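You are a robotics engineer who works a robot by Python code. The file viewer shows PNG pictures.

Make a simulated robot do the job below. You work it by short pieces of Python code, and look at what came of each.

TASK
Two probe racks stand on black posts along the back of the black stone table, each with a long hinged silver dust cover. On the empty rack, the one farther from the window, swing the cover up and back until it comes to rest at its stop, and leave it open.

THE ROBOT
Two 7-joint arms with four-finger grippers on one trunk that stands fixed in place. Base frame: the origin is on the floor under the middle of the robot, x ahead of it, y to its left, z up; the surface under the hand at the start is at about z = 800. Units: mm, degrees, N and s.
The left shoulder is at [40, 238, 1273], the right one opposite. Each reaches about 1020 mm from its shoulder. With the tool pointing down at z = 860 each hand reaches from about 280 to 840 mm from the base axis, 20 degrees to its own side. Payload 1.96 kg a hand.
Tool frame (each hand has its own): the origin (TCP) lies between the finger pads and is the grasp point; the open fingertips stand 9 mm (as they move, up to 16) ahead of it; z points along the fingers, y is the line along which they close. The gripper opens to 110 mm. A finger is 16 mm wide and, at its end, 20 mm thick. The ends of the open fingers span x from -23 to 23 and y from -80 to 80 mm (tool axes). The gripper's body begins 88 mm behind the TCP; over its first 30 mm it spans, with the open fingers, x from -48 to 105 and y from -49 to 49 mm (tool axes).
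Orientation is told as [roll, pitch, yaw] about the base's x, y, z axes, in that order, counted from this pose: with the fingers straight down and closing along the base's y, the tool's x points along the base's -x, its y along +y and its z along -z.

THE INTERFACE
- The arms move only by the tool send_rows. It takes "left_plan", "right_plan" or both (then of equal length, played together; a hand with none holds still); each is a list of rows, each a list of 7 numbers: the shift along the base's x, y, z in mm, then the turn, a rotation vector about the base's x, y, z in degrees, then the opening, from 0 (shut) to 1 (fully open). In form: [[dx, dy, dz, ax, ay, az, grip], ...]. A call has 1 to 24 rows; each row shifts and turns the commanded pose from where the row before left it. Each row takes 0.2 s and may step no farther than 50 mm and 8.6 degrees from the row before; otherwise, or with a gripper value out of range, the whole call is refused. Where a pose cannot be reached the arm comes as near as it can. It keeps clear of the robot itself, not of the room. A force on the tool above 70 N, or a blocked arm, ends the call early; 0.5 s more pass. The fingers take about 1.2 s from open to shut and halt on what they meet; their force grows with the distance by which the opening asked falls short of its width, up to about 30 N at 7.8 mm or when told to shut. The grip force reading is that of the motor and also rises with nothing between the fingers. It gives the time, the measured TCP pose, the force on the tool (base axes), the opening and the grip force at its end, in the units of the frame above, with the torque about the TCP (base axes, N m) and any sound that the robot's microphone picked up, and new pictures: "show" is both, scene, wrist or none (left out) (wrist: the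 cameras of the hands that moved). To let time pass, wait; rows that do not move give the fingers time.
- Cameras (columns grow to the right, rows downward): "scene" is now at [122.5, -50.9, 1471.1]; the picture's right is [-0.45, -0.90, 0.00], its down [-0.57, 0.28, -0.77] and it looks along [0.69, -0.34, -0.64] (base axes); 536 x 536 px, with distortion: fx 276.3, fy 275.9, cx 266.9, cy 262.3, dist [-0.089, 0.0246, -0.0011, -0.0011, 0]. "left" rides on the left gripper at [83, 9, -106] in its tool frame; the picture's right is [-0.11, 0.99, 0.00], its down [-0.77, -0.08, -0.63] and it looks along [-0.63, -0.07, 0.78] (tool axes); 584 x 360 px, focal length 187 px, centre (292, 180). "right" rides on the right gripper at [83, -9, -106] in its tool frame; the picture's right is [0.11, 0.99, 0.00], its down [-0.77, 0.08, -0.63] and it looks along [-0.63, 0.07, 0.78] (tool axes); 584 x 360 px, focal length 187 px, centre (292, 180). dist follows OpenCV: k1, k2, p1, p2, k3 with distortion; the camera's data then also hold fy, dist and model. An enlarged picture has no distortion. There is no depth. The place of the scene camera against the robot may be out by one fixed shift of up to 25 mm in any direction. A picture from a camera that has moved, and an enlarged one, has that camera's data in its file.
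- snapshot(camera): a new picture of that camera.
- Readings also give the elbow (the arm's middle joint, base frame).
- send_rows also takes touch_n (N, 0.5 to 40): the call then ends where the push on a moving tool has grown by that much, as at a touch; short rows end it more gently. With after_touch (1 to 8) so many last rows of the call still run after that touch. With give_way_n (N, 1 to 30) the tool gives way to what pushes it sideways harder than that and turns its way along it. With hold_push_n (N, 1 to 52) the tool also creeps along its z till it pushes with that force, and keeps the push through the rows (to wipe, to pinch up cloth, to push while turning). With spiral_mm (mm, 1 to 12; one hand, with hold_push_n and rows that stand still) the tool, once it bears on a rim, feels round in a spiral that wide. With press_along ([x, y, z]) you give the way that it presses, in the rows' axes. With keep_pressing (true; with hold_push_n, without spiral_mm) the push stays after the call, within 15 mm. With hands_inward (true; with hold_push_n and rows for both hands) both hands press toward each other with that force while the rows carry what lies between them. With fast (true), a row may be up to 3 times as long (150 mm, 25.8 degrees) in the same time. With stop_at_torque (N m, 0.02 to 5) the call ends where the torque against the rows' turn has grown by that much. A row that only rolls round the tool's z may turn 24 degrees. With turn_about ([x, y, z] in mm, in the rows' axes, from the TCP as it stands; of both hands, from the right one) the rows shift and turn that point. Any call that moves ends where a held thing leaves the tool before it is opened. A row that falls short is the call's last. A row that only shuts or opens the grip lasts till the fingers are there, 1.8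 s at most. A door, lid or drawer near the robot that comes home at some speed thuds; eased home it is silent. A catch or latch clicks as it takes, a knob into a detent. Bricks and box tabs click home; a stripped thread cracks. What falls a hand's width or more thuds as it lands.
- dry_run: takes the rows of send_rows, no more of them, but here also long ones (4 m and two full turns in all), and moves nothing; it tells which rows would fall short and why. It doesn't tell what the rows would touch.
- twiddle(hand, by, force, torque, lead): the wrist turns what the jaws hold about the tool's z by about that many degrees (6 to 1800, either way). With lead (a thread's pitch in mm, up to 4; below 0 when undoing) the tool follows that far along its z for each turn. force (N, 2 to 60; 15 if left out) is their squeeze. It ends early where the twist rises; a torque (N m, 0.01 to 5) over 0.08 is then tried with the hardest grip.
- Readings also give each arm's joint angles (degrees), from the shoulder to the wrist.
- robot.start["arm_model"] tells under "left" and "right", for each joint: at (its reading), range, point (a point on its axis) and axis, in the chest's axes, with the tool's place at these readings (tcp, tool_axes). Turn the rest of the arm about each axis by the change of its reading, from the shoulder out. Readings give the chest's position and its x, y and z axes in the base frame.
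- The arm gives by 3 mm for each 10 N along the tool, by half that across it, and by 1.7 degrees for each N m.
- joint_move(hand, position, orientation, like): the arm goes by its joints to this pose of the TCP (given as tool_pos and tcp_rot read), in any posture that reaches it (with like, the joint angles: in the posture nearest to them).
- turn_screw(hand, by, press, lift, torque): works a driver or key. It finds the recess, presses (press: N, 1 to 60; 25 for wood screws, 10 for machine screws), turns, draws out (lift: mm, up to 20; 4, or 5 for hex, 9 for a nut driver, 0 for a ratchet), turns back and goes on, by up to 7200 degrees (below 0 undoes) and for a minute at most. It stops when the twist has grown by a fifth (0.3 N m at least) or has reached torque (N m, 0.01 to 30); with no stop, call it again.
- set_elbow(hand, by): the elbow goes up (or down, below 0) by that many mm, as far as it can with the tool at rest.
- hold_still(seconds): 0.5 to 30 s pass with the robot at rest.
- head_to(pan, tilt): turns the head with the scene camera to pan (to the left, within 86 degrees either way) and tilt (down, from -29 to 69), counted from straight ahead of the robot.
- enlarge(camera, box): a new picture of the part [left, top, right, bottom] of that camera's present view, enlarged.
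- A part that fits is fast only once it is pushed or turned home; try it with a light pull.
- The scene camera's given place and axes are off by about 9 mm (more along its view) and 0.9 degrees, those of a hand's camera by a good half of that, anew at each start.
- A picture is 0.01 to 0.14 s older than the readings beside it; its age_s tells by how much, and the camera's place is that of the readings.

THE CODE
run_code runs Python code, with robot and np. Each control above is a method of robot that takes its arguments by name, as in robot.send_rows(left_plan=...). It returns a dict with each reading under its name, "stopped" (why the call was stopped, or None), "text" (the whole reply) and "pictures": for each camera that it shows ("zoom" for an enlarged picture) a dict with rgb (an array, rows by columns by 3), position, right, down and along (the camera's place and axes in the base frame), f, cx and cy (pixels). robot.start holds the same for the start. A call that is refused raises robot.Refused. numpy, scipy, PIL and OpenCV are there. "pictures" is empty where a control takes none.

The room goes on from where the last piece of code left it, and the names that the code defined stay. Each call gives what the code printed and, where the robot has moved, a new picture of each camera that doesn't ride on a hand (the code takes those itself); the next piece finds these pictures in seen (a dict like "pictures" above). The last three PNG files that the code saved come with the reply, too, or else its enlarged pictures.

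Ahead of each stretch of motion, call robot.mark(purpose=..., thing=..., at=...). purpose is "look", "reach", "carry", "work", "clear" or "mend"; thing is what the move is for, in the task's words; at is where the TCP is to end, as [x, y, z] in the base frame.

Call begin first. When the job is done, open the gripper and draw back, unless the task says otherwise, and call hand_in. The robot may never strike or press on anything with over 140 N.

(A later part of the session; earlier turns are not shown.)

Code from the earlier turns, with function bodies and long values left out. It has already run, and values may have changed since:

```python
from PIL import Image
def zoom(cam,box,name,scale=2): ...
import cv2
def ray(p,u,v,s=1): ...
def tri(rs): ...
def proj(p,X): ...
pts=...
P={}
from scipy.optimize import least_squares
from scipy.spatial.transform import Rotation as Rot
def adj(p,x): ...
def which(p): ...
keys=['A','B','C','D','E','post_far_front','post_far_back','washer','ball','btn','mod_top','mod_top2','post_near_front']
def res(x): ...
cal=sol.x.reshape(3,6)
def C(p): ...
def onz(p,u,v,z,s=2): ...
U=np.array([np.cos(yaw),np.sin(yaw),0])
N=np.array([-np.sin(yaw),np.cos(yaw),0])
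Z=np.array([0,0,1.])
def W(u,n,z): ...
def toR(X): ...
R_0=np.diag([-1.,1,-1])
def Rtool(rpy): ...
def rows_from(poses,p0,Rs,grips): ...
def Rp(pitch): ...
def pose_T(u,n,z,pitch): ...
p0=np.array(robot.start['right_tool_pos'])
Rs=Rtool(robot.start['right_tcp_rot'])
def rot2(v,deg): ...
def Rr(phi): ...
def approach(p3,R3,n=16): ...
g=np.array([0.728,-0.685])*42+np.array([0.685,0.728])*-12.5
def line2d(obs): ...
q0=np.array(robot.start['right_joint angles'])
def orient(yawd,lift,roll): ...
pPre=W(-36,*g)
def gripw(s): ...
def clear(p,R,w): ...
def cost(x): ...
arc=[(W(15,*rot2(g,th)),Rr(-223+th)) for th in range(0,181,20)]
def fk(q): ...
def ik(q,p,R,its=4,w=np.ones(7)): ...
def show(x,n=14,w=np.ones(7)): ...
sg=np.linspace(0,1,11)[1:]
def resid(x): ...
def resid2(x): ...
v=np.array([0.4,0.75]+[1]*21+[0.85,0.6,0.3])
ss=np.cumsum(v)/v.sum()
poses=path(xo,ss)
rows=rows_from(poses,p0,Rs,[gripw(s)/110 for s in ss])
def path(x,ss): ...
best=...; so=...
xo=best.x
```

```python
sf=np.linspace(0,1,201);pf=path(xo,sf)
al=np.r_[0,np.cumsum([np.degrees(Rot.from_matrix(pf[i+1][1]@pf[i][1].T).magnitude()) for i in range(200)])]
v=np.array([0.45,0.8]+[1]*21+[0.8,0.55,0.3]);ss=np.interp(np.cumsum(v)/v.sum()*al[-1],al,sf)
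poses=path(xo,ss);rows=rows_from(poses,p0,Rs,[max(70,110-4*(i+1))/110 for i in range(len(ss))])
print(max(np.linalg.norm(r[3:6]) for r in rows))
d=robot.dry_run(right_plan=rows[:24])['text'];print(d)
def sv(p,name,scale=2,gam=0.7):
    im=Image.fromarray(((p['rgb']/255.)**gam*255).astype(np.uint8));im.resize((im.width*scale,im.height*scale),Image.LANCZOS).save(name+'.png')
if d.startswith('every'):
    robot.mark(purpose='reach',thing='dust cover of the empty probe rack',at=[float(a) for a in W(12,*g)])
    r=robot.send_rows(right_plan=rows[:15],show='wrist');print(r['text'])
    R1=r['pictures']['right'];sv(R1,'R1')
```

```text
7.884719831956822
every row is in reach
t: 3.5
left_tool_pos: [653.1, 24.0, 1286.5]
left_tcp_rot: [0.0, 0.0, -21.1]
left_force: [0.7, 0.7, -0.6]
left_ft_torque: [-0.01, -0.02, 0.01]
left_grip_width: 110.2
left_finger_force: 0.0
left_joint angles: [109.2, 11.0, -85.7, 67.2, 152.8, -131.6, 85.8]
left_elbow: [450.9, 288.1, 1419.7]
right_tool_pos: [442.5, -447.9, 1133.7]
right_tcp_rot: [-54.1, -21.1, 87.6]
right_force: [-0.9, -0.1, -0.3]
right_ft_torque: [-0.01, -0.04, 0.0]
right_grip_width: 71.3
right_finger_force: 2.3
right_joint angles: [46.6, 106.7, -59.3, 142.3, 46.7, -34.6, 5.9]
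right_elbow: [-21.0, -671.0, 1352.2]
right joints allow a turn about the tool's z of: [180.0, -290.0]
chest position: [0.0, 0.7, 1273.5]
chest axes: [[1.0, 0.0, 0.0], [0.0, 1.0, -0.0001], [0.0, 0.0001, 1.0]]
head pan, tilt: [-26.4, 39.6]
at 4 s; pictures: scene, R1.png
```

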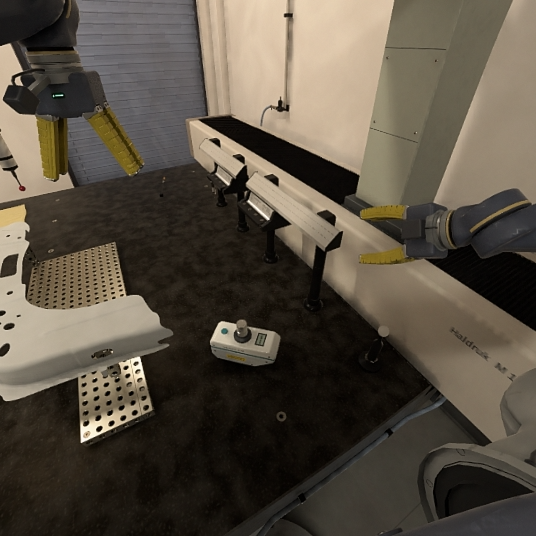

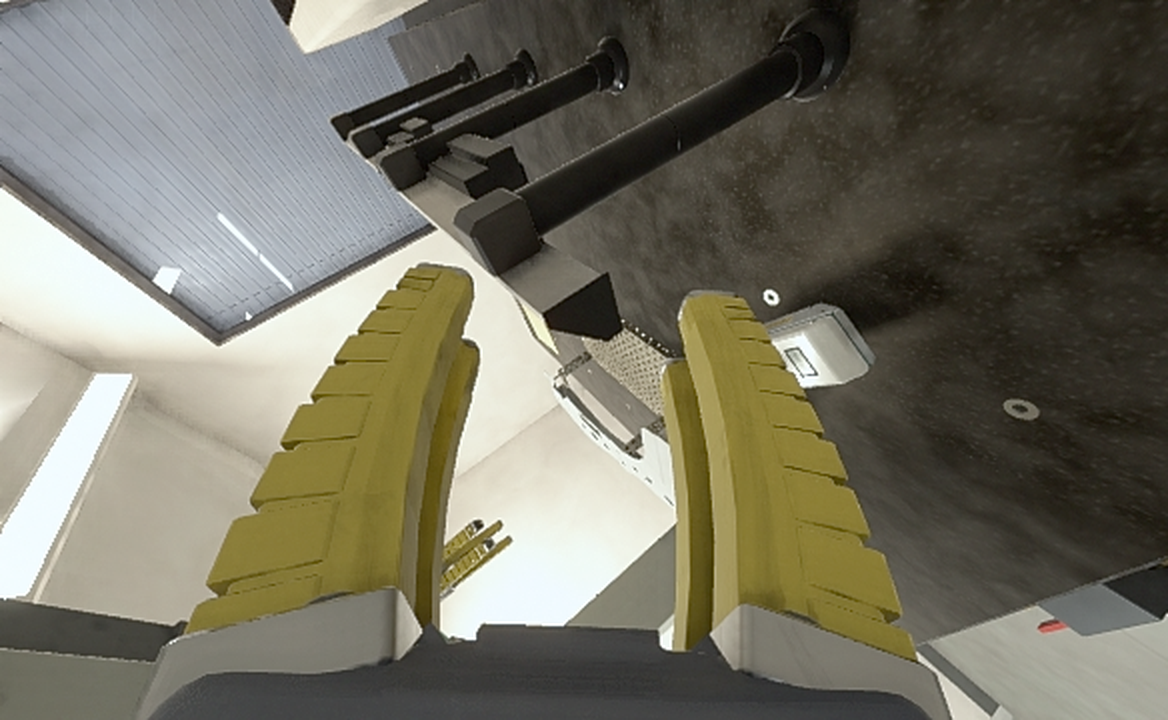

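```python
ZR3=zoom('right',[205,85,345,175],'ZR3')
ZR4=zoom('right',[160,45,280,120],'ZR4')
```

```text
ZR3 {'position': array([ 356.9, -546.9, 1170.4]), 'right': array([-0.57,  0.22, -0.79]), 'down': array([-0.53,  0.64,  0.56]), 'along': array([ 0.62,  0.74, -0.25]), 'f': 748.9, 'cx': 360.0, 'cy': 380.0, 'age_s': 0.049, 'rgb': (360, 584, 3)}
ZR4 {'position': array([ 356.9, -546.9, 1170.4]), 'right': array([-0.57,  0.22, -0.79]), 'down': array([-0.53,  0.64,  0.56]), 'along': array([ 0.62,  0.74, -0.25]), 'f': 898.7, 'cx': 637.6, 'cy': 648.0, 'age_s': 0.049, 'rgb': (360, 584, 3)}
at 4 s; pictures: ZR3.png, ZR4.png
```

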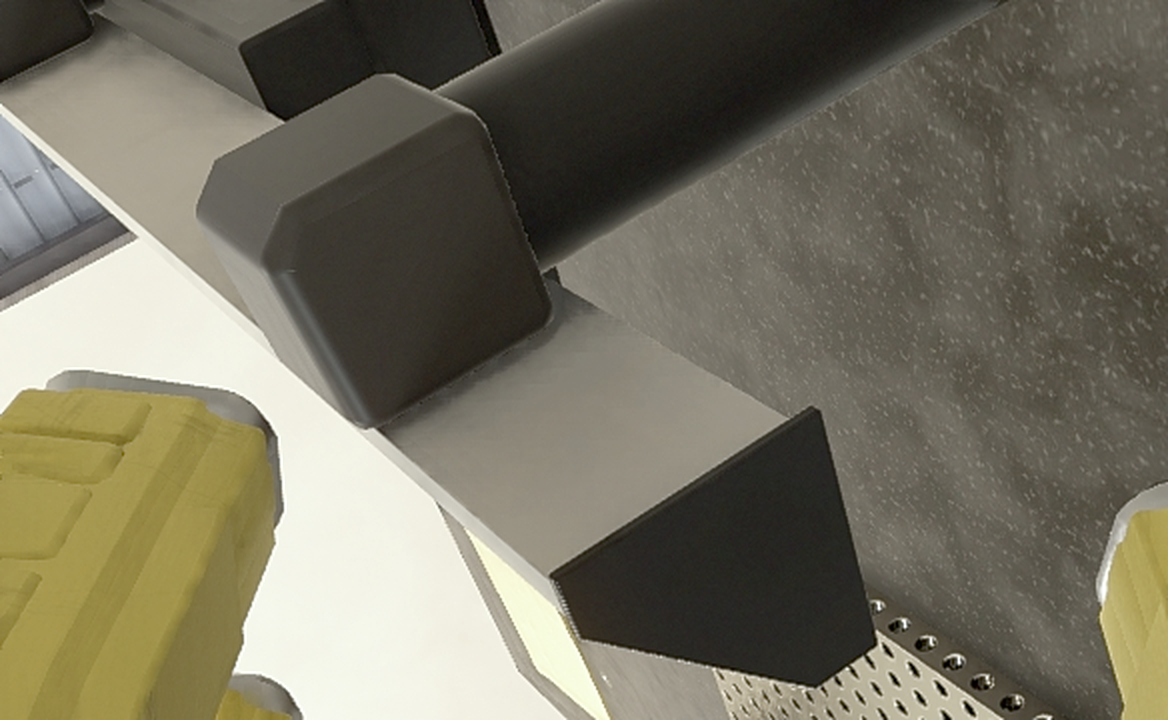

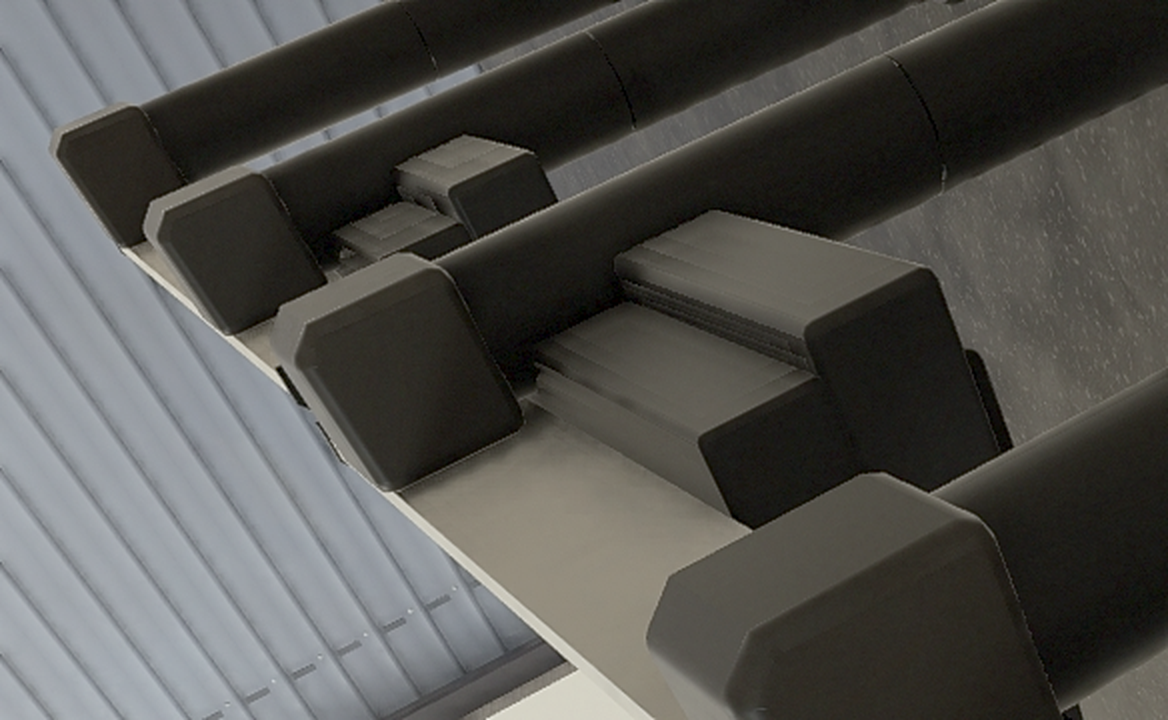

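```python
for k,uv in {'A':(556,580),'B':(581,638),'C':(817,687),'D':(876,643),'E':(819,409)}.items(): pts[k].append((ZR3,*uv))
pts['washer'].append((R1,1021,408));pts['post_near_front'].append((ZR3,366,424))
def adj(p,x):
    q=dict(p);M=np.column_stack([p['right'],p['down'],p['along']]);M2=M@cv2.Rodrigues(np.radians(x[3:6]))[0]
    q['position']=p['position']+M@x[:3];q['right'],q['down'],q['along']=M2.T
    return q
def which(p):
    return 0 if abs(p['position'][2]-1471)<2 else (1 if p['position'][1]>0 else 2)
def ba():
    global cal
    sol=least_squares(res,np.zeros(18));cal=sol.x.reshape(3,6);print(cal,sol.cost)
    for k in keys:
        X,e=tri([ray(C(p),u,w,2) for p,u,w in pts[k]]);P[k]=X;print(k,X,toR(X),e)
ba()
```

```text
[[-0.06 19.8   0.08  0.28 -0.33 -0.52]
 [-1.26 -0.2  -5.    0.25 -0.51 -0.07]
 [ 2.53  2.01  3.88  0.09 -0.15  0.15]] 9.811166338837898
A [ 499.18 -421.3  1125.4 ] [-2.58  3.87  5.4 ] [0.14 0.21 0.07 0.25]
B [ 498.54 -411.38 1125.47] [-2.6  13.81  5.47] [0.25 0.18 0.42 0.29]
C [ 496.53 -377.81 1094.15] [ -2.5   47.44 -25.85] [0.58 0.31 0.61 0.16]
D [ 496.51 -378.42 1082.31] [ -2.55  46.83 -37.69] [0.57 0.33 0.3  0.3 ]
E [ 498.19 -421.15 1082.2 ] [ -3.56   4.08 -37.8 ] [0.36 0.91 0.66]
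post_far_front [ 592.68 -414.97 1123.85] [91.13  4.32  3.85] [0.47 0.26 0.41]
post_far_back [ 594.17 -445.47 1125.86] [ 90.7  -26.22   5.86] [0.27 0.05 0.23]
washer [ 320.28 -184.19  803.45] [-166.24  251.75 -316.55] [0.35 0.27 0.29]
ball [ 335.17 -452.11  942.95] [-168.2   -16.58 -177.05] [0.32 0.32]
btn [ 528.03 -133.42  899.79] [  44.29  289.37 -220.21] [0.53 0.53]
mod_top [ 705.83 -358.18 1081.7 ] [207.63  53.89 -38.3 ] [0.45 0.53 0.14]
mod_top2 [ 716.13 -358.01 1081.35] [217.91  53.41 -38.65] [0.64 0.35 0.45]
post_near_front [ 558.89 -416.41 1125.28] [57.31  5.    5.28] [0.57 0.95 0.46]
at 4 s; pictures: none, as the robot has not moved
```

```python
O=np.array([499,-421.3,1125.])
tv=np.array([0.733,-0.680]);mv=np.array([0.680,0.733])
g=tv*42+mv*-12.4
off=W(-32,*g)-pPre;print(off)
rem=poses[15:];k=len(rem)
rem=[(p+off*(i+1)/k,R) for i,(p,R) in enumerate(rem)]
rows2=rows_from(rem,poses[14][0],poses[14][1],[70/110]*k)
d=robot.dry_run(right_plan=rows2)['text'];print(d)
def brief(r):
    print('\n'.join(l for l in r['text'].split('\n') if not l.startswith(('left','chest','head'))))
if d.startswith('every'):
    r=robot.send_rows(right_plan=rows2,show='wrist');brief(r)
    cmd=rem[-1]
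    R2=r['pictures']['right'];sv(R2,'R2')
    ZR5=zoom('right',[230,110,370,200],'ZR5')
    ZS3=zoom('scene',[305,205,405,305],'ZS3')
```

```text
[0.97 4.29 5.22]
every row is in reach
t: 6.2
right_tool_pos: [465.1, -401.7, 1087.7]
right_tcp_rot: [-90.1, 43.0, 93.8]
right_force: [0.5, 0.1, -0.1]
right_ft_torque: [-0.02, -0.02, 0.0]
right_grip_width: 71.3
right_finger_force: 2.4
right_joint angles: [52.0, 88.1, -95.4, 143.2, -30.6, -73.1, 3.9]
right_elbow: [75.3, -681.1, 1240.8]
right joints allow a turn about the tool's z of: [160.0, -170.0]
ZR5 {'position': array([ 362. , -463.6, 1151. ]), 'right': array([ 0.05, -0.75, -0.65]), 'down': array([-0.66,  0.46, -0.59]), 'along': array([ 0.75,  0.46, -0.48]), 'f': 748.9, 'cx': 260.0, 'cy': 280.0, 'age_s': 0.046, 'rgb': (360, 584, 3)}
ZS3 {'position': array([ 122.3,  -50.8, 1471.1]), 'right': array([-0.45, -0.9 ,  0.  ]), 'down': array([-0.57,  0.28, -0.77]), 'along': array([ 0.69, -0.34, -0.64]), 'f': 1428.0, 'cx': -197.4, 'cy': 306.3, 'age_s': 0.032, 'rgb': (536, 536, 3)}
at 6 s; pictures: scene, R2.png, ZR5.png, ZS3.png
```

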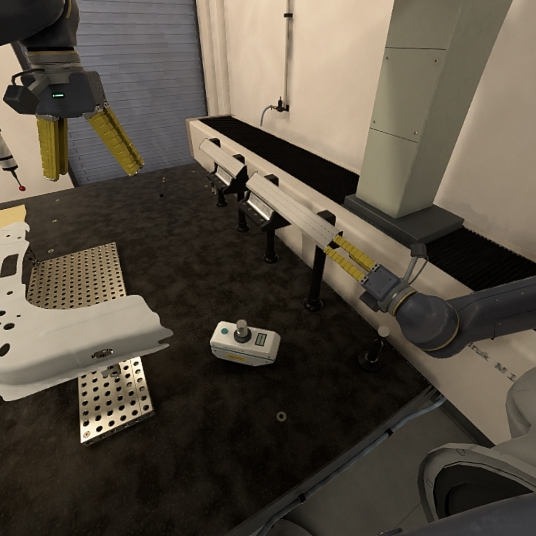

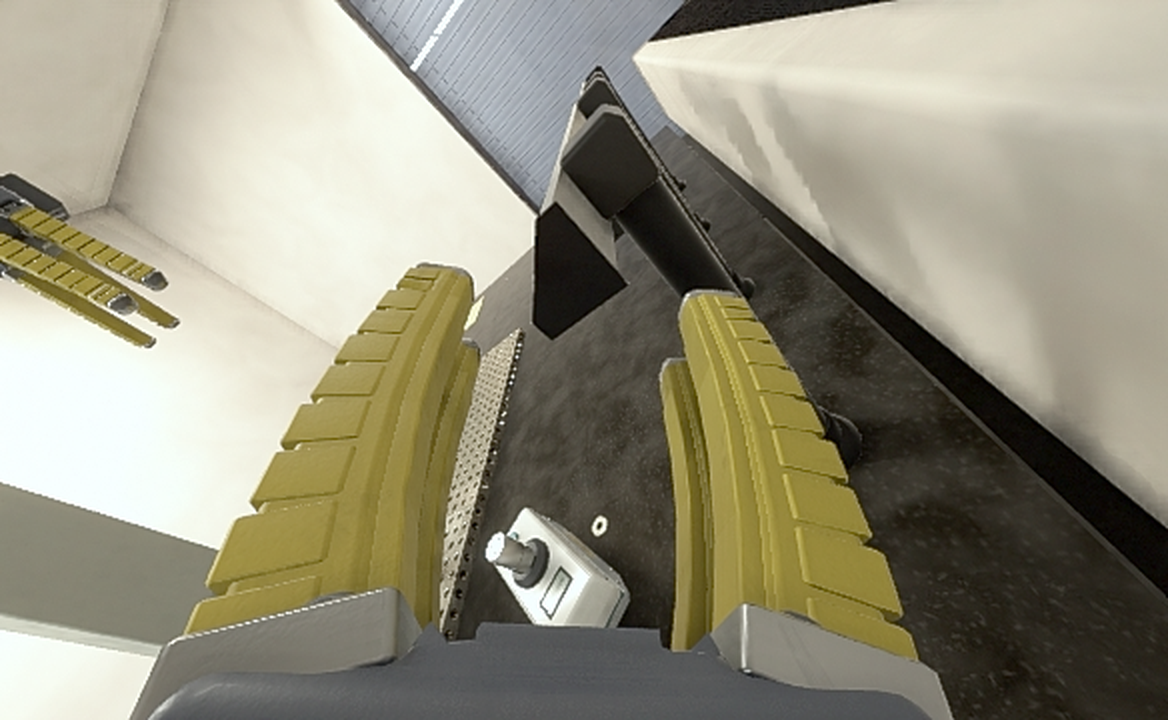

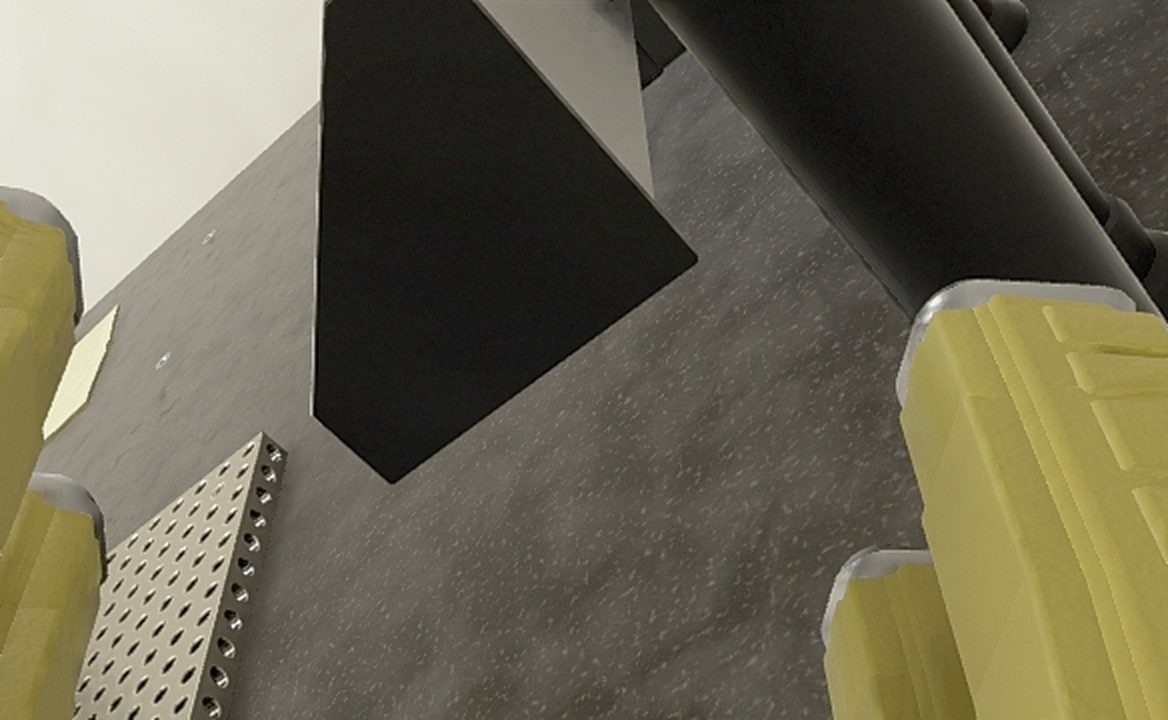

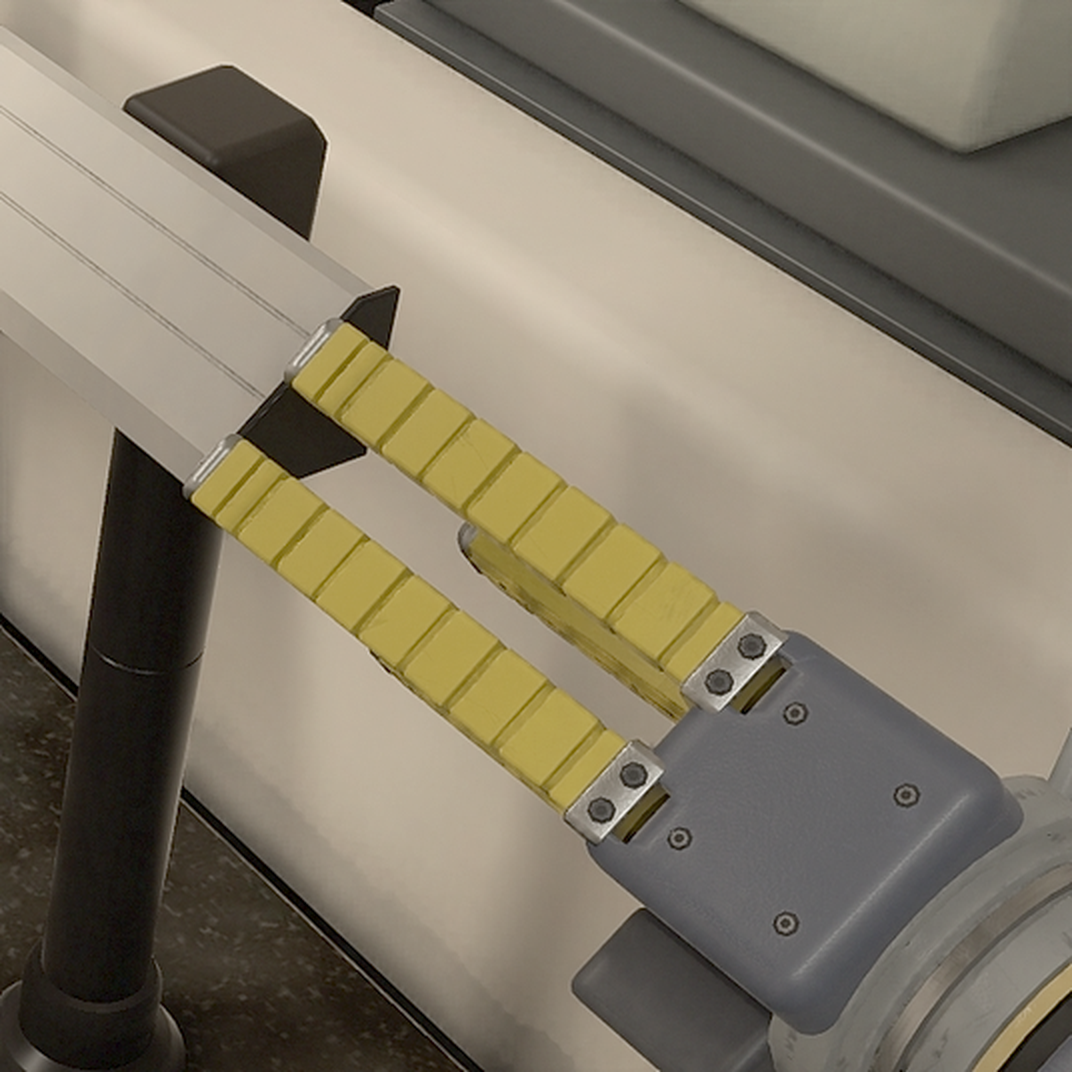

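```python
for k,uv in {'C':(315,415),'D':(394,484),'E':(697,260)}.items(): pts[k].append((ZR5,*uv))
pts['A'].append((R2,555,202));pts['B'].append((R2,538,217))
ba()
pt=np.array(r['right_tool_pos']);Rt=Rtool(r['right_tcp_rot'])
print('cmd',cmd[0],'meas',pt)
for k in 'ABCDE':print(k,'tool',Rt.T@(P[k]-pt))
for X in ([23,35.6,5],[23,-35.6,5],[7,35.6,5],[7,-35.6,5],[-7,35.6,5],[-23,35.6,5],[-23,-35.6,5]):
    print(X,proj(C(ZR5),pt+Rt@np.array(X))*2,proj(ZR5,pt+Rt@np.array(X))*2)
```

```text
[[-1.58 21.45 -0.6   0.33 -0.3  -0.54]
 [-0.18 -0.28 -4.92  0.25 -0.4  -0.03]
 [ 3.24  0.73  3.87  0.02 -0.18  0.19]] 11.424191309076713
A [ 500.05 -420.91 1123.74] [ 1.08  0.33 -1.26] [0.14 0.16 0.15 0.16 0.52]
B [ 499.58 -411.38 1123.74] [ 1.2   9.86 -1.26] [0.37 0.42 0.34 0.5  0.85]
C [ 497.39 -377.31 1092.5 ] [  1.15  44.   -32.5 ] [0.56 0.37 0.54 0.34 0.11]
D [ 497.29 -377.85 1080.54] [  1.02  43.47 -44.46] [0.51 0.22 0.48 0.48 0.56]
E [ 499.04 -420.84 1080.5 ] [  0.07   0.46 -44.5 ] [0.39 1.14 0.89 0.02]
post_far_front [ 593.79 -414.58 1122.38] [95.02  0.75 -2.62] [0.5  0.26 0.42]
post_far_back [ 595.32 -445.24 1124.34] [ 94.63 -29.94  -0.66] [0.32 0.12 0.22]
washer [ 320.35 -183.02  801.37] [-163.33  249.03 -323.63] [0.37 0.28 0.39]
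ball [ 335.06 -451.47  941.39] [-165.52  -19.82 -183.61] [0.43 0.43]
btn [ 528.96 -132.26  897.52] [  48.05  286.59 -227.48] [0.61 0.61]
mod_top [ 707.23 -357.59 1080.27] [211.82  50.51 -44.73] [0.5  0.61 0.16]
mod_top2 [ 717.56 -357.43 1079.93] [222.14  50.02 -45.07] [0.69 0.39 0.42]
post_near_front [ 560.   -416.17 1123.81] [61.2   1.29 -1.19] [0.5  1.1  0.67]
cmd [ 465.66 -401.   1087.35] meas [ 465.1 -401.7 1087.7]
A tool [ 40.29 -11.65  33.63]
B tool [ 33.32 -18.15  33.8 ]
C tool [-12.96 -18.59  33.87]
D tool [-20.73  -9.48  33.71]
E tool [10.7  19.88 32.56]
[23, 35.6, 5] [941.44 301.72] [962.63 319.22]
[23, -35.6, 5] [ 67.41 221.26] [117.3  238.59]
[7, 35.6, 5] [891.49 459.27] [911.79 470.85]
[7, -35.6, 5] [ 83.64 390.75] [128.48 401.88]
[-7, 35.6, 5] [853.56 578.92] [873.02 586.48]
[-23, 35.6, 5] [815.55 698.79] [834.04 702.75]
[-23, -35.6, 5] [108.12 646.53] [145.44 649.79]
at 6 s; pictures: none, as the robot has not moved
```

```python
O=np.array([499.7,-420.8,1123.8])
g=tv*44+mv*-12.3
ug=8
tgt=W(ug,*g);Rg=Rr(-223)
fr=[0.15,0.42,0.7,0.9,1,1,1,1]
ps_=[(cmd[0]+(tgt-cmd[0])*f,Rg) for f in fr]
rows3=rows_from(ps_,cmd[0],cmd[1],[w/110 for w in (70,66,62,56,50,35,35,35)])
r=robot.send_rows(right_plan=rows3,show='wrist');brief(r)
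cmd=ps_[-1]
R3=r['pictures']['right'];sv(R3,'R3')
ZR6=zoom('right',[200,90,390,220],'ZR6')
ZS4=zoom('scene',[305,205,385,285],'ZS4')
```

```text
t: 8.8
right_tool_pos: [504.5, -396.1, 1084.5]
right_tcp_rot: [-90.1, 43.1, 93.4]
right_force: [0.2, 0.6, 1.1]
right_mean force: [0.07, 0.69, 0.63]
right_ft_torque: [0.0, -0.01, -0.02]
right_grip_width: 35.9
right_finger_force: 4.1
right_joint angles: [53.9, 83.7, -92.6, 139.2, -26.1, -71.3, 1.0]
right_elbow: [104.7, -675.5, 1225.5]
right joints allow a turn about the tool's z of: [170.0, -170.0]
ZR6 {'position': array([ 401.2, -457. , 1147.4]), 'right': array([ 0.05, -0.76, -0.65]), 'down': array([-0.66,  0.47, -0.59]), 'along': array([ 0.75,  0.46, -0.48]), 'f': 518.5, 'cx': 283.7, 'cy': 249.2, 'age_s': 0.032, 'rgb': (360, 584, 3)}
ZS4 {'position': array([ 122.4,  -50.8, 1471.1]), 'right': array([-0.45, -0.9 ,  0.  ]), 'down': array([-0.57,  0.28, -0.77]), 'along': array([ 0.69, -0.34, -0.64]), 'f': 1797.9, 'cx': -248.5, 'cy': 382.7, 'age_s': 0.052, 'rgb': (536, 536, 3)}
at 9 s; pictures: scene, R3.png, ZR6.png, ZS4.png
```

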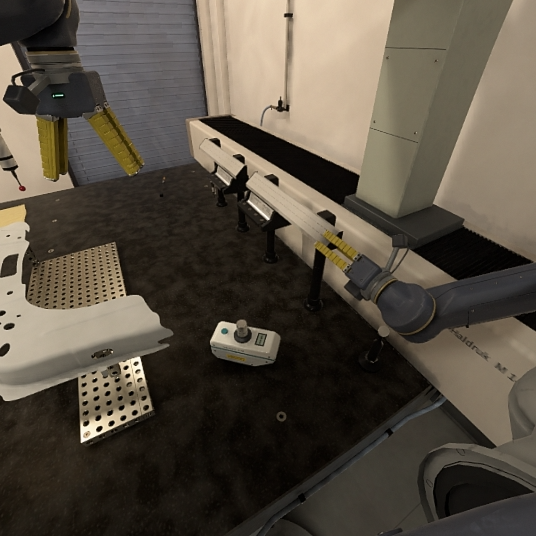

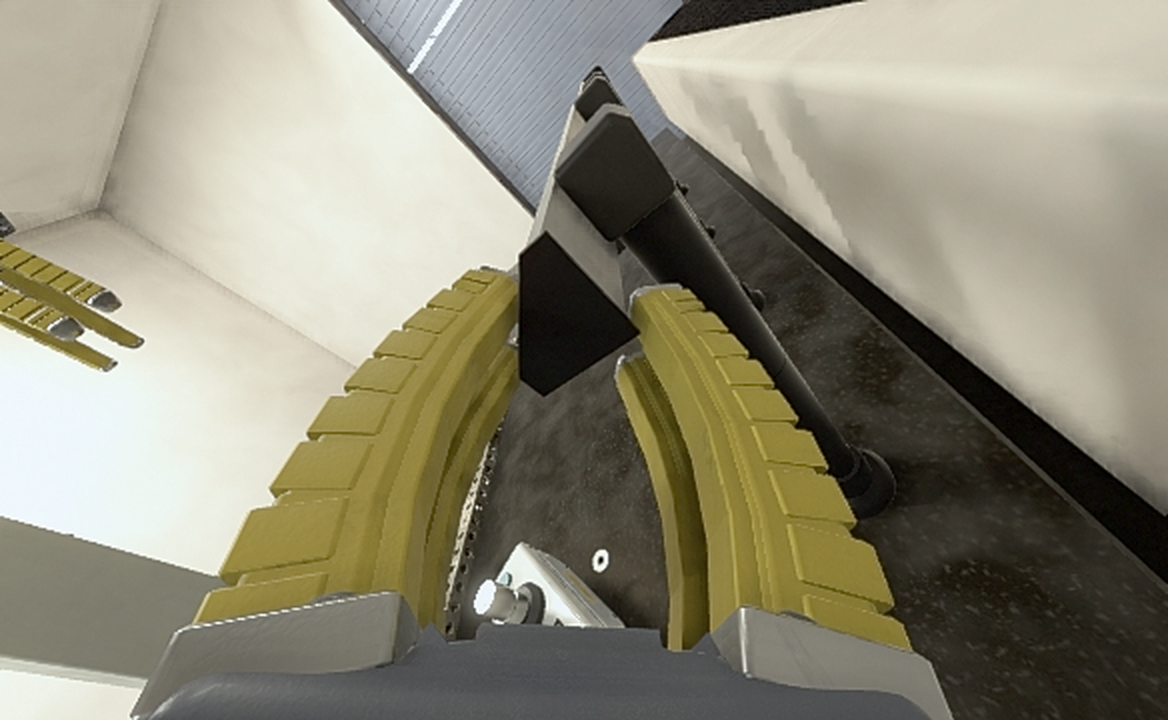

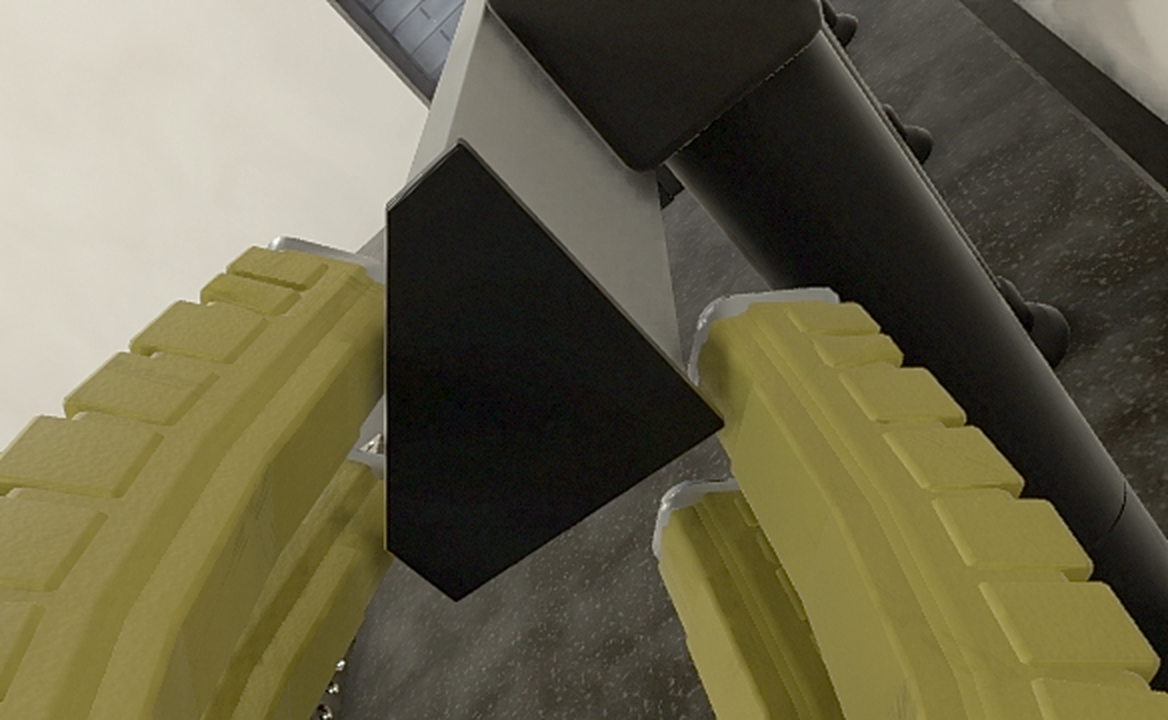

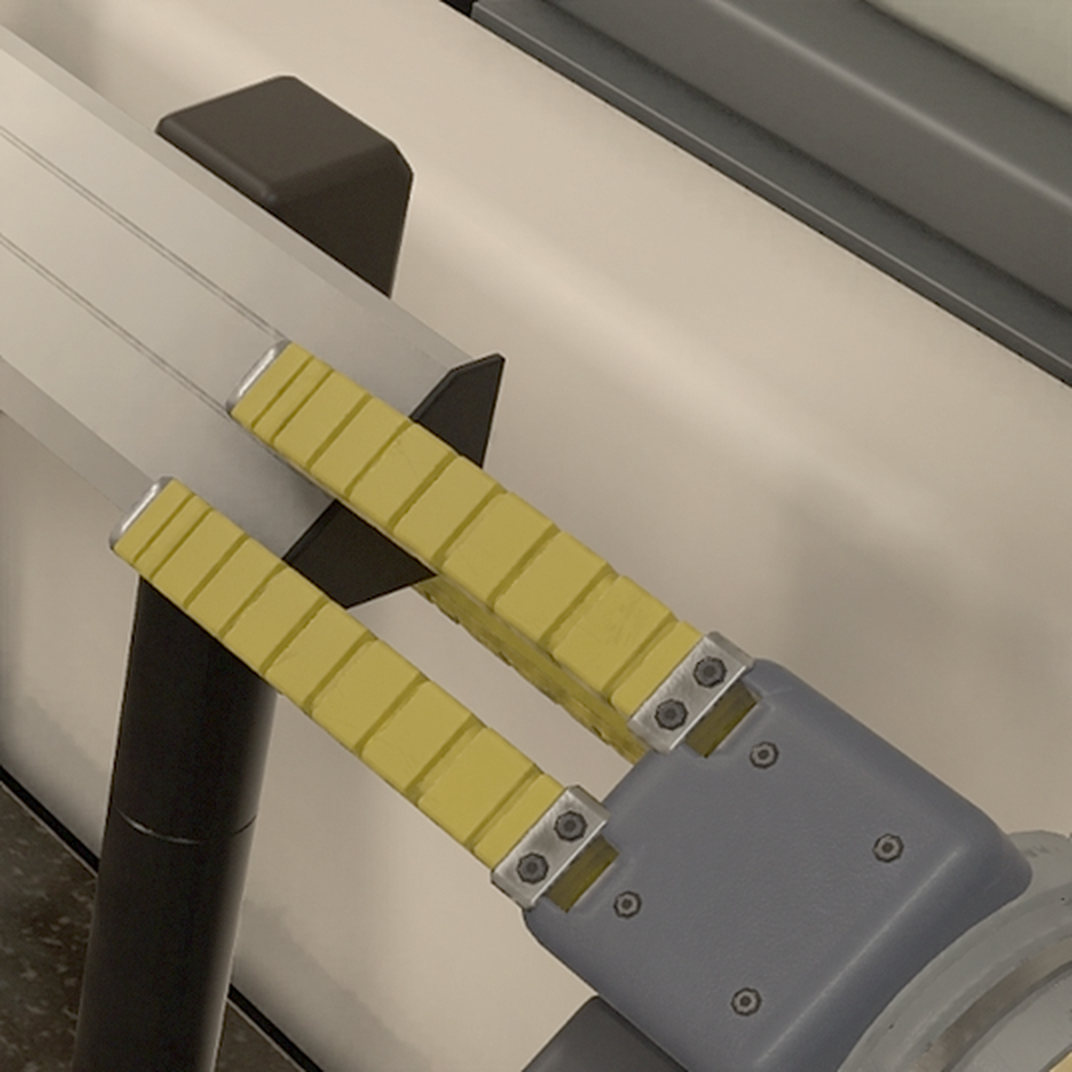

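```python
H=np.array([2.,-1.])
def arcpose(th,H_=None):
    H_=H if H_ is None else H_
    return W(ug,*(H_+rot2(g-H_,th))),Rr(-223+th)
robot.mark(purpose='work',thing='dust cover of the empty probe rack',at=[float(a) for a in arcpose(110)[0]])
ths=[3,8,14,20,26,30]
ps_=[arcpose(t) for t in ths]
r=robot.send_rows(right_plan=rows_from(ps_,cmd[0],cmd[1],[35/110]*24),touch_n=12,show='wrist');brief(r)
def handth(r):
    R=Rtool(r['right_tcp_rot']);x=R[:,0];return (np.degrees(np.arctan2(x@Z,x@N))+223+90)%360-90
print('hand angle',handth(r))
cmd=ps_[-1]
ZR7=zoom('right',[200,90,390,220],'ZR7')
ZS5=zoom('scene',[235,160,365,290],'ZS5')
```

```text
t: 10.5
right_tool_pos: [503.5, -386.4, 1091.7]
right_tcp_rot: [-89.8, 23.2, 93.4]
right_force: [0.0, 1.5, -4.2]
right_ft_torque: [0.11, 0.04, 0.05]
right_grip_width: 36.4
right_finger_force: 4.8
right_joint angles: [55.8, 82.9, -93.5, 140.8, -23.2, -73.1, 19.0]
right_elbow: [108.2, -673.3, 1221.5]
right joints allow a turn about the tool's z of: [150.0, -190.0]
stopped in row 6 (right hand): the force on the tool changed by as much as was asked; the commanded pose now lies on the row's line, as far along as the tool got
hand angle 19.799873607644486
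ZR7 {'position': array([ 402.9, -465.1, 1132.1]), 'right': array([ 0.03, -0.49, -0.87]), 'down': array([-0.67,  0.64, -0.38]), 'along': array([ 0.74,  0.59, -0.31]), 'f': 518.5, 'cx': 283.7, 'cy': 249.2, 'age_s': 0.038, 'rgb': (360, 584, 3)}
ZS5 {'position': array([ 122.6,  -50.7, 1471.1]), 'right': array([-0.44, -0.9 ,  0.  ]), 'down': array([-0.57,  0.28, -0.77]), 'along': array([ 0.69, -0.34, -0.64]), 'f': 1114.5, 'cx': 130.2, 'cy': 422.2, 'age_s': 0.024, 'rgb': (536, 536, 3)}
at 10 s; pictures: scene, ZR7.png, ZS5.png
```

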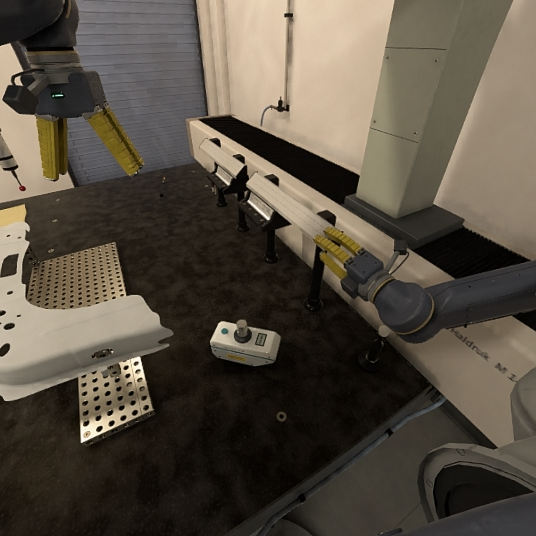

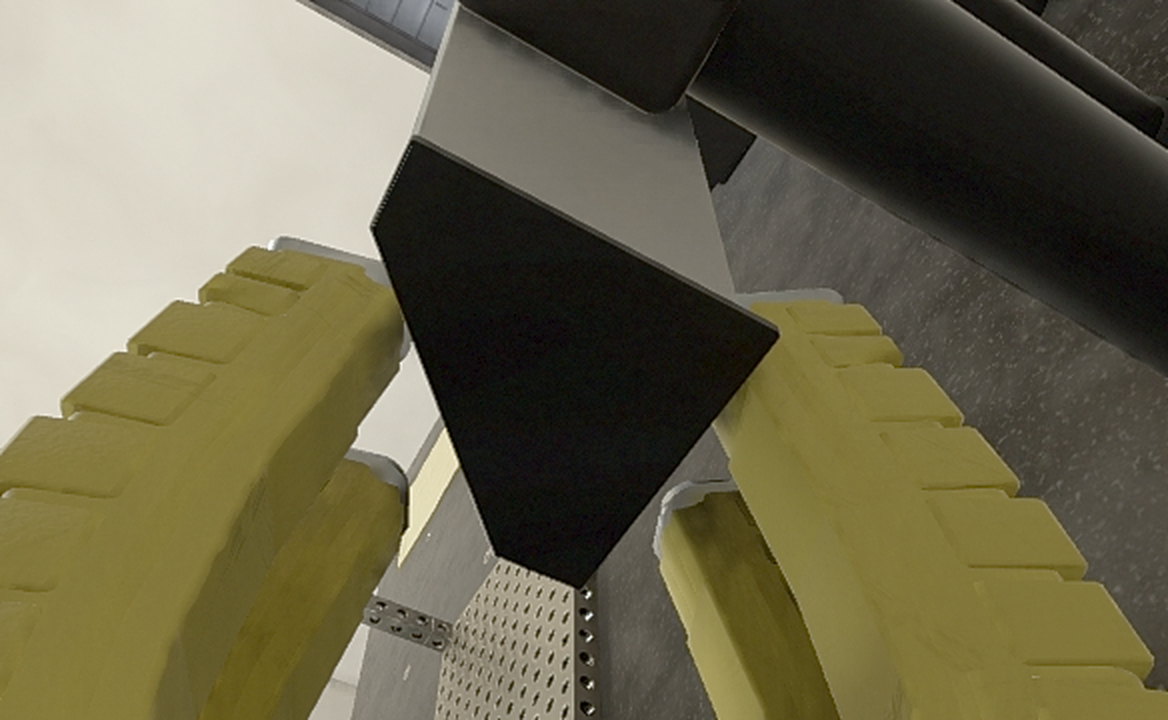

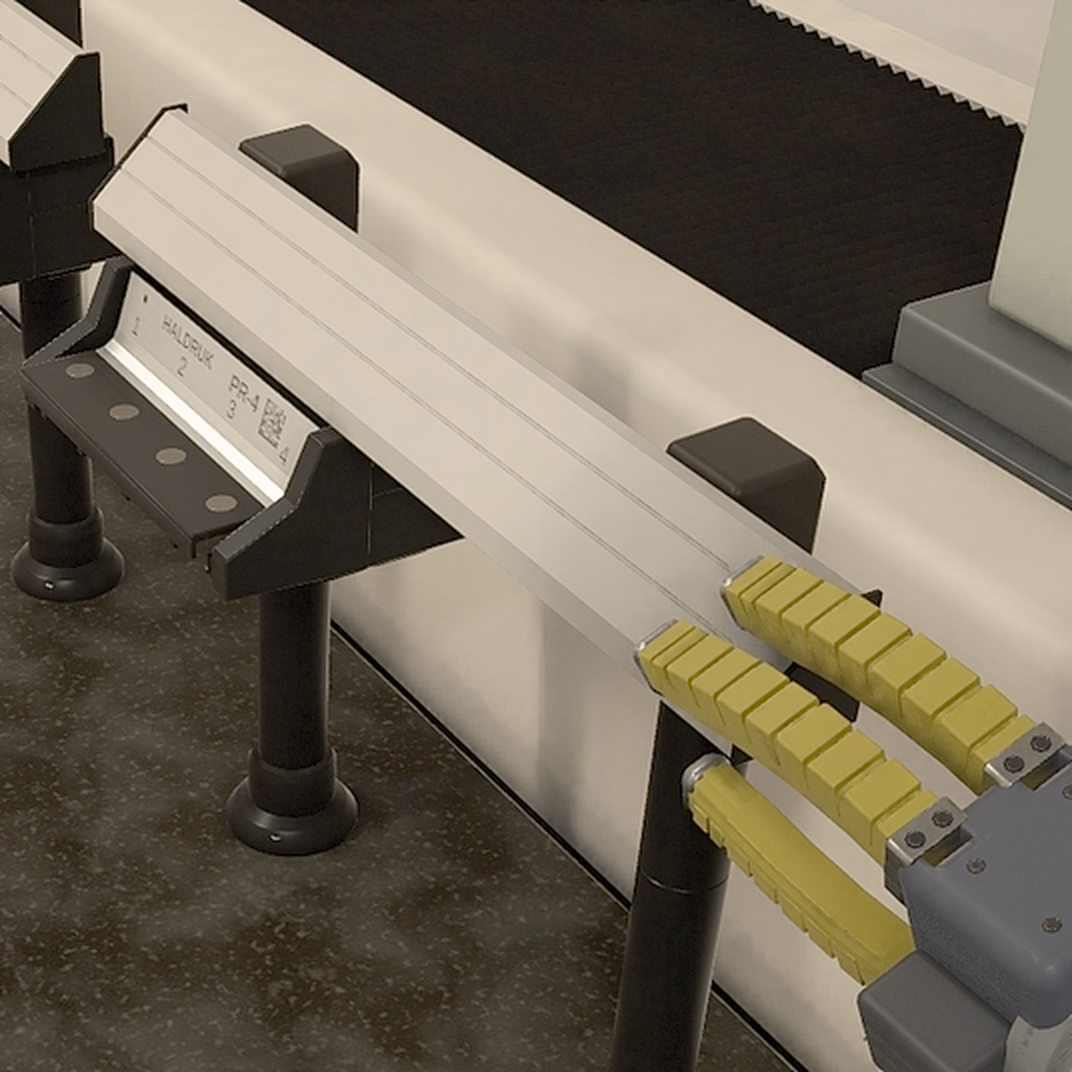

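```python
def onu(p,u,v,uu=0.5,s=2):
    o,d=ray(C(p),u,v,s);k=(uu-(o-O)@U)/(d@U);return toR(o+k*d)[1:]
for k,a,b in (('A',(461,143),(413,140)),('B',(387,210),(372,230)),('C',(386,549),(497,555)),('D',(457,602),(580,590)),('E',(724,426),(780,333))):
    print(k,onu(ZR6,*a),onu(ZR7,*b))
print(toR(r['right_tool_pos']),toR(arcpose(20)[0]))
ZS2b=zoom('scene',[236,165,296,225],'ZS2b')
ZL3=zoom('left',[0,100,130,200],'ZL3')
ZR8=zoom('right',[240,30,360,130],'ZR8')
```

```text
A [ 0.88 -1.  ] [ 0.44 -0.67]
B [11.19 -0.93] [10.7  -0.76]
C [ 44.74 -31.66] [ 43.6  -31.23]
D [ 44.59 -44.27] [ 43.84 -43.41]
E [  1.21 -44.37] [  0.42 -43.36]
[  5.95  34.09 -32.1 ] [  8.    35.54 -29.16]
ZS2b {'position': array([ 122.6,  -50.7, 1471.1]), 'right': array([-0.44, -0.9 ,  0.  ]), 'down': array([-0.57,  0.28, -0.77]), 'along': array([ 0.69, -0.34, -0.64]), 'f': 2422.8, 'cx': 275.8, 'cy': 863.5, 'age_s': 0.024, 'rgb': (536, 536, 3)}
ZL3 {'position': array([ 579.9,   61.5, 1392.3]), 'right': array([0.46, 0.89, 0.  ]), 'down': array([ 0.69, -0.36,  0.63]), 'along': array([ 0.56, -0.29, -0.78]), 'f': 674.0, 'cx': 1051.2, 'cy': 288.0, 'age_s': 0.038, 'rgb': (360, 584, 3)}
ZR8 {'position': array([ 402.9, -465.1, 1132.1]), 'right': array([ 0.03, -0.49, -0.87]), 'down': array([-0.67,  0.64, -0.38]), 'along': array([ 0.74,  0.59, -0.31]), 'f': 674.0, 'cx': 263.2, 'cy': 540.0, 'age_s': 0.038, 'rgb': (360, 584, 3)}
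at 10 s; pictures: ZS2b.png, ZL3.png, ZR8.png
```

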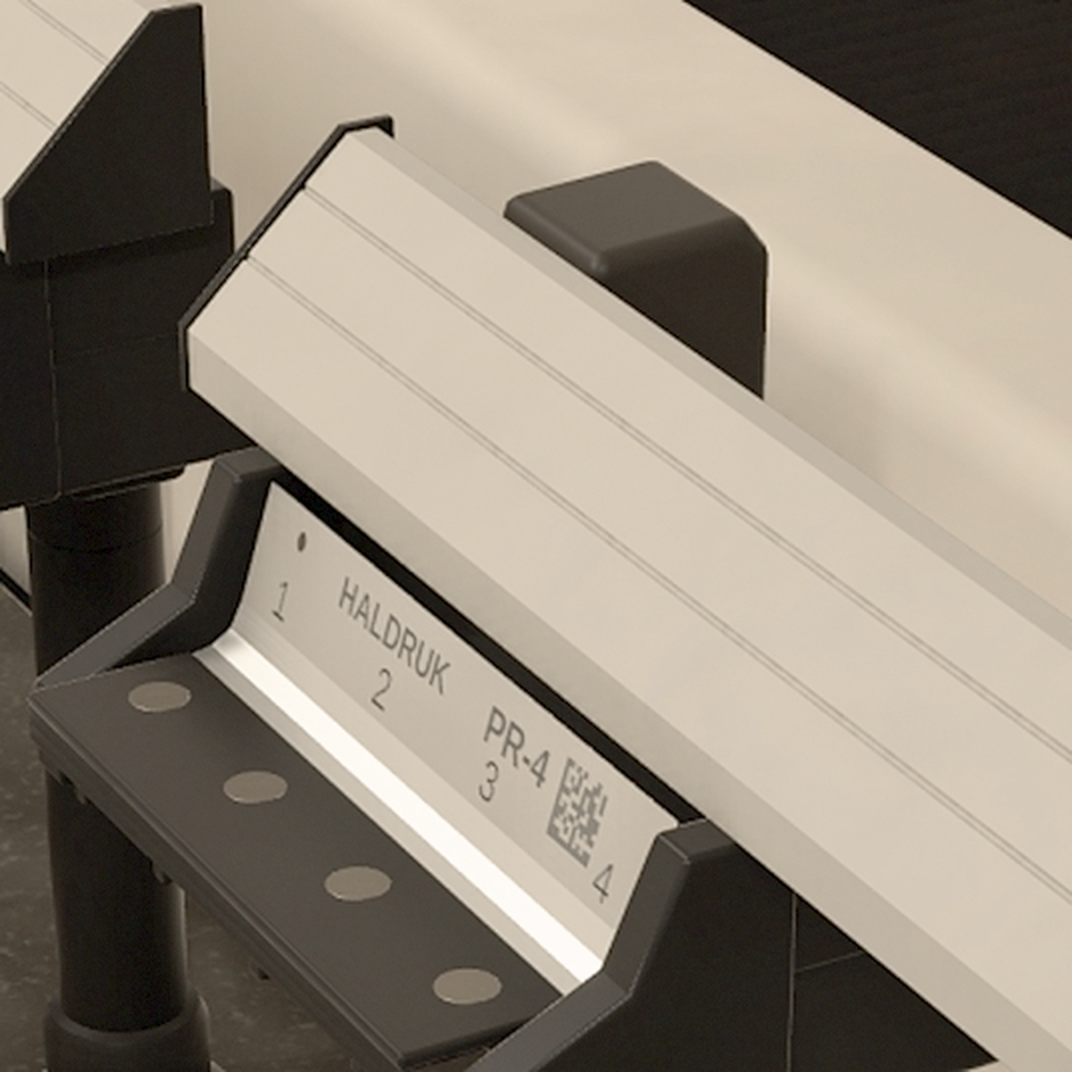

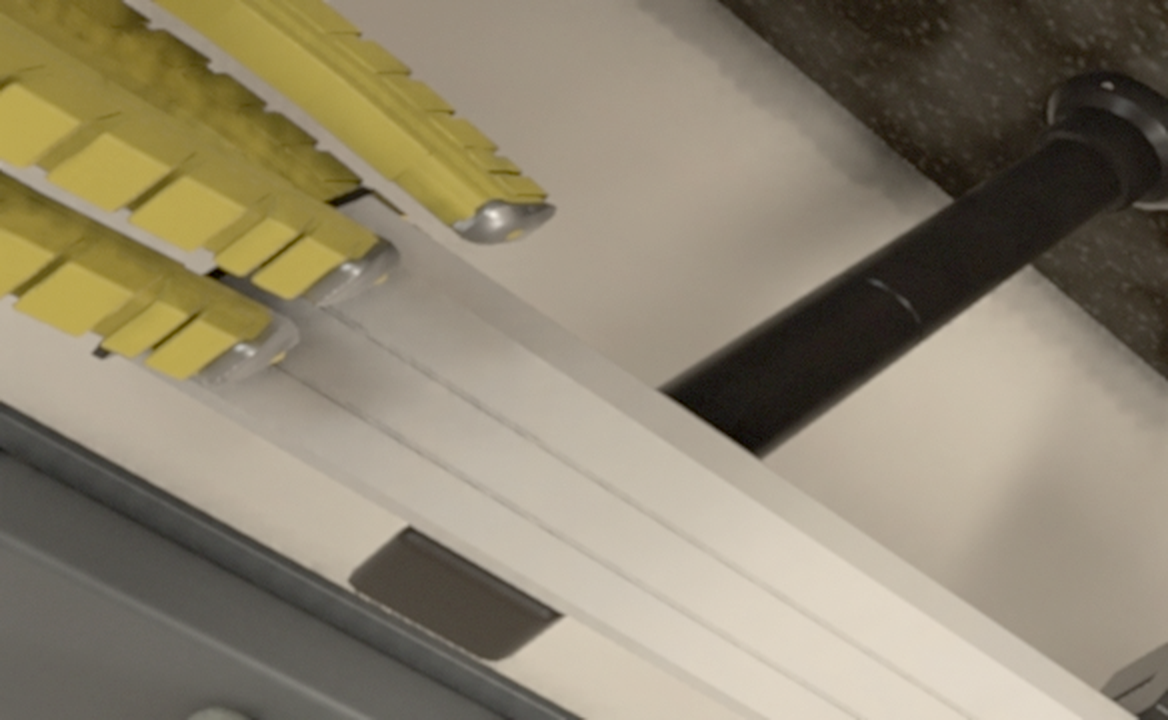

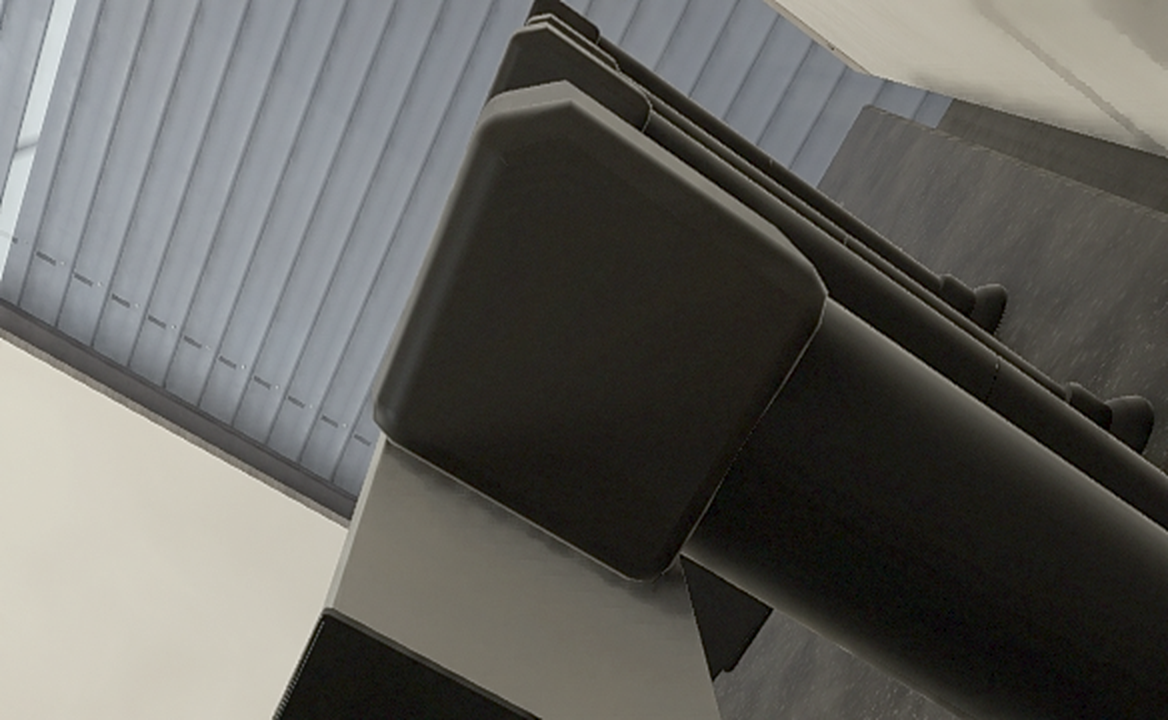

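```python
from matplotlib.path import Path as _P
```

```text
Traceback (most recent call last):
  File "code24", line 2, in <module>
    from matplotlib.path import Path as _P
ModuleNotFoundError: No module named 'matplotlib'
at 10 s; pictures: none, as the robot has not moved
```

```python
prof=np.array([[0.3,0],[10.3,0],[44,-31.4],[43.8,-43.5],[0.4,-43.5]],np.float32)
def gap(c,th,w):
    x=rot2([1,0],-223+th);y=rot2(x,90);out=[]
    for sy in(-1,1):
        out.append(min(-cv2.pointPolygonTest(prof,tuple(float(k) for k in c+x*a+y*sy*w/2),True) for a in list(range(-23,-6,2))+list(range(7,24,2))))
    return np.array(out)
c0=toR(r['right_tool_pos'])[1:];th0=handth(r);c1=np.array([26,-18.5])
for f,w in zip([0,0.15,0.4,0.65,0.85,1],[54]*6):
    print(f,gap(c0+(c1-c0)*f,th0+(43-th0)*f,w),gap(c0+(c1-c0)*f,th0+(43-th0)*f,36.4))
```

```text
0 [10.36  4.36] [ 2.08 -3.73]
0.15 [9.12 4.22] [ 1.04 -4.07]
0.4 [6.94 3.83] [-0.75 -4.23]
0.65 [6.62 3.24] [-1.99 -5.08]
0.85 [7.56 2.59] [-1.22 -5.95]
1 [8.5 2. ] [-0.3 -6.8]
at 10 s; pictures: none, as the robot has not moved
```

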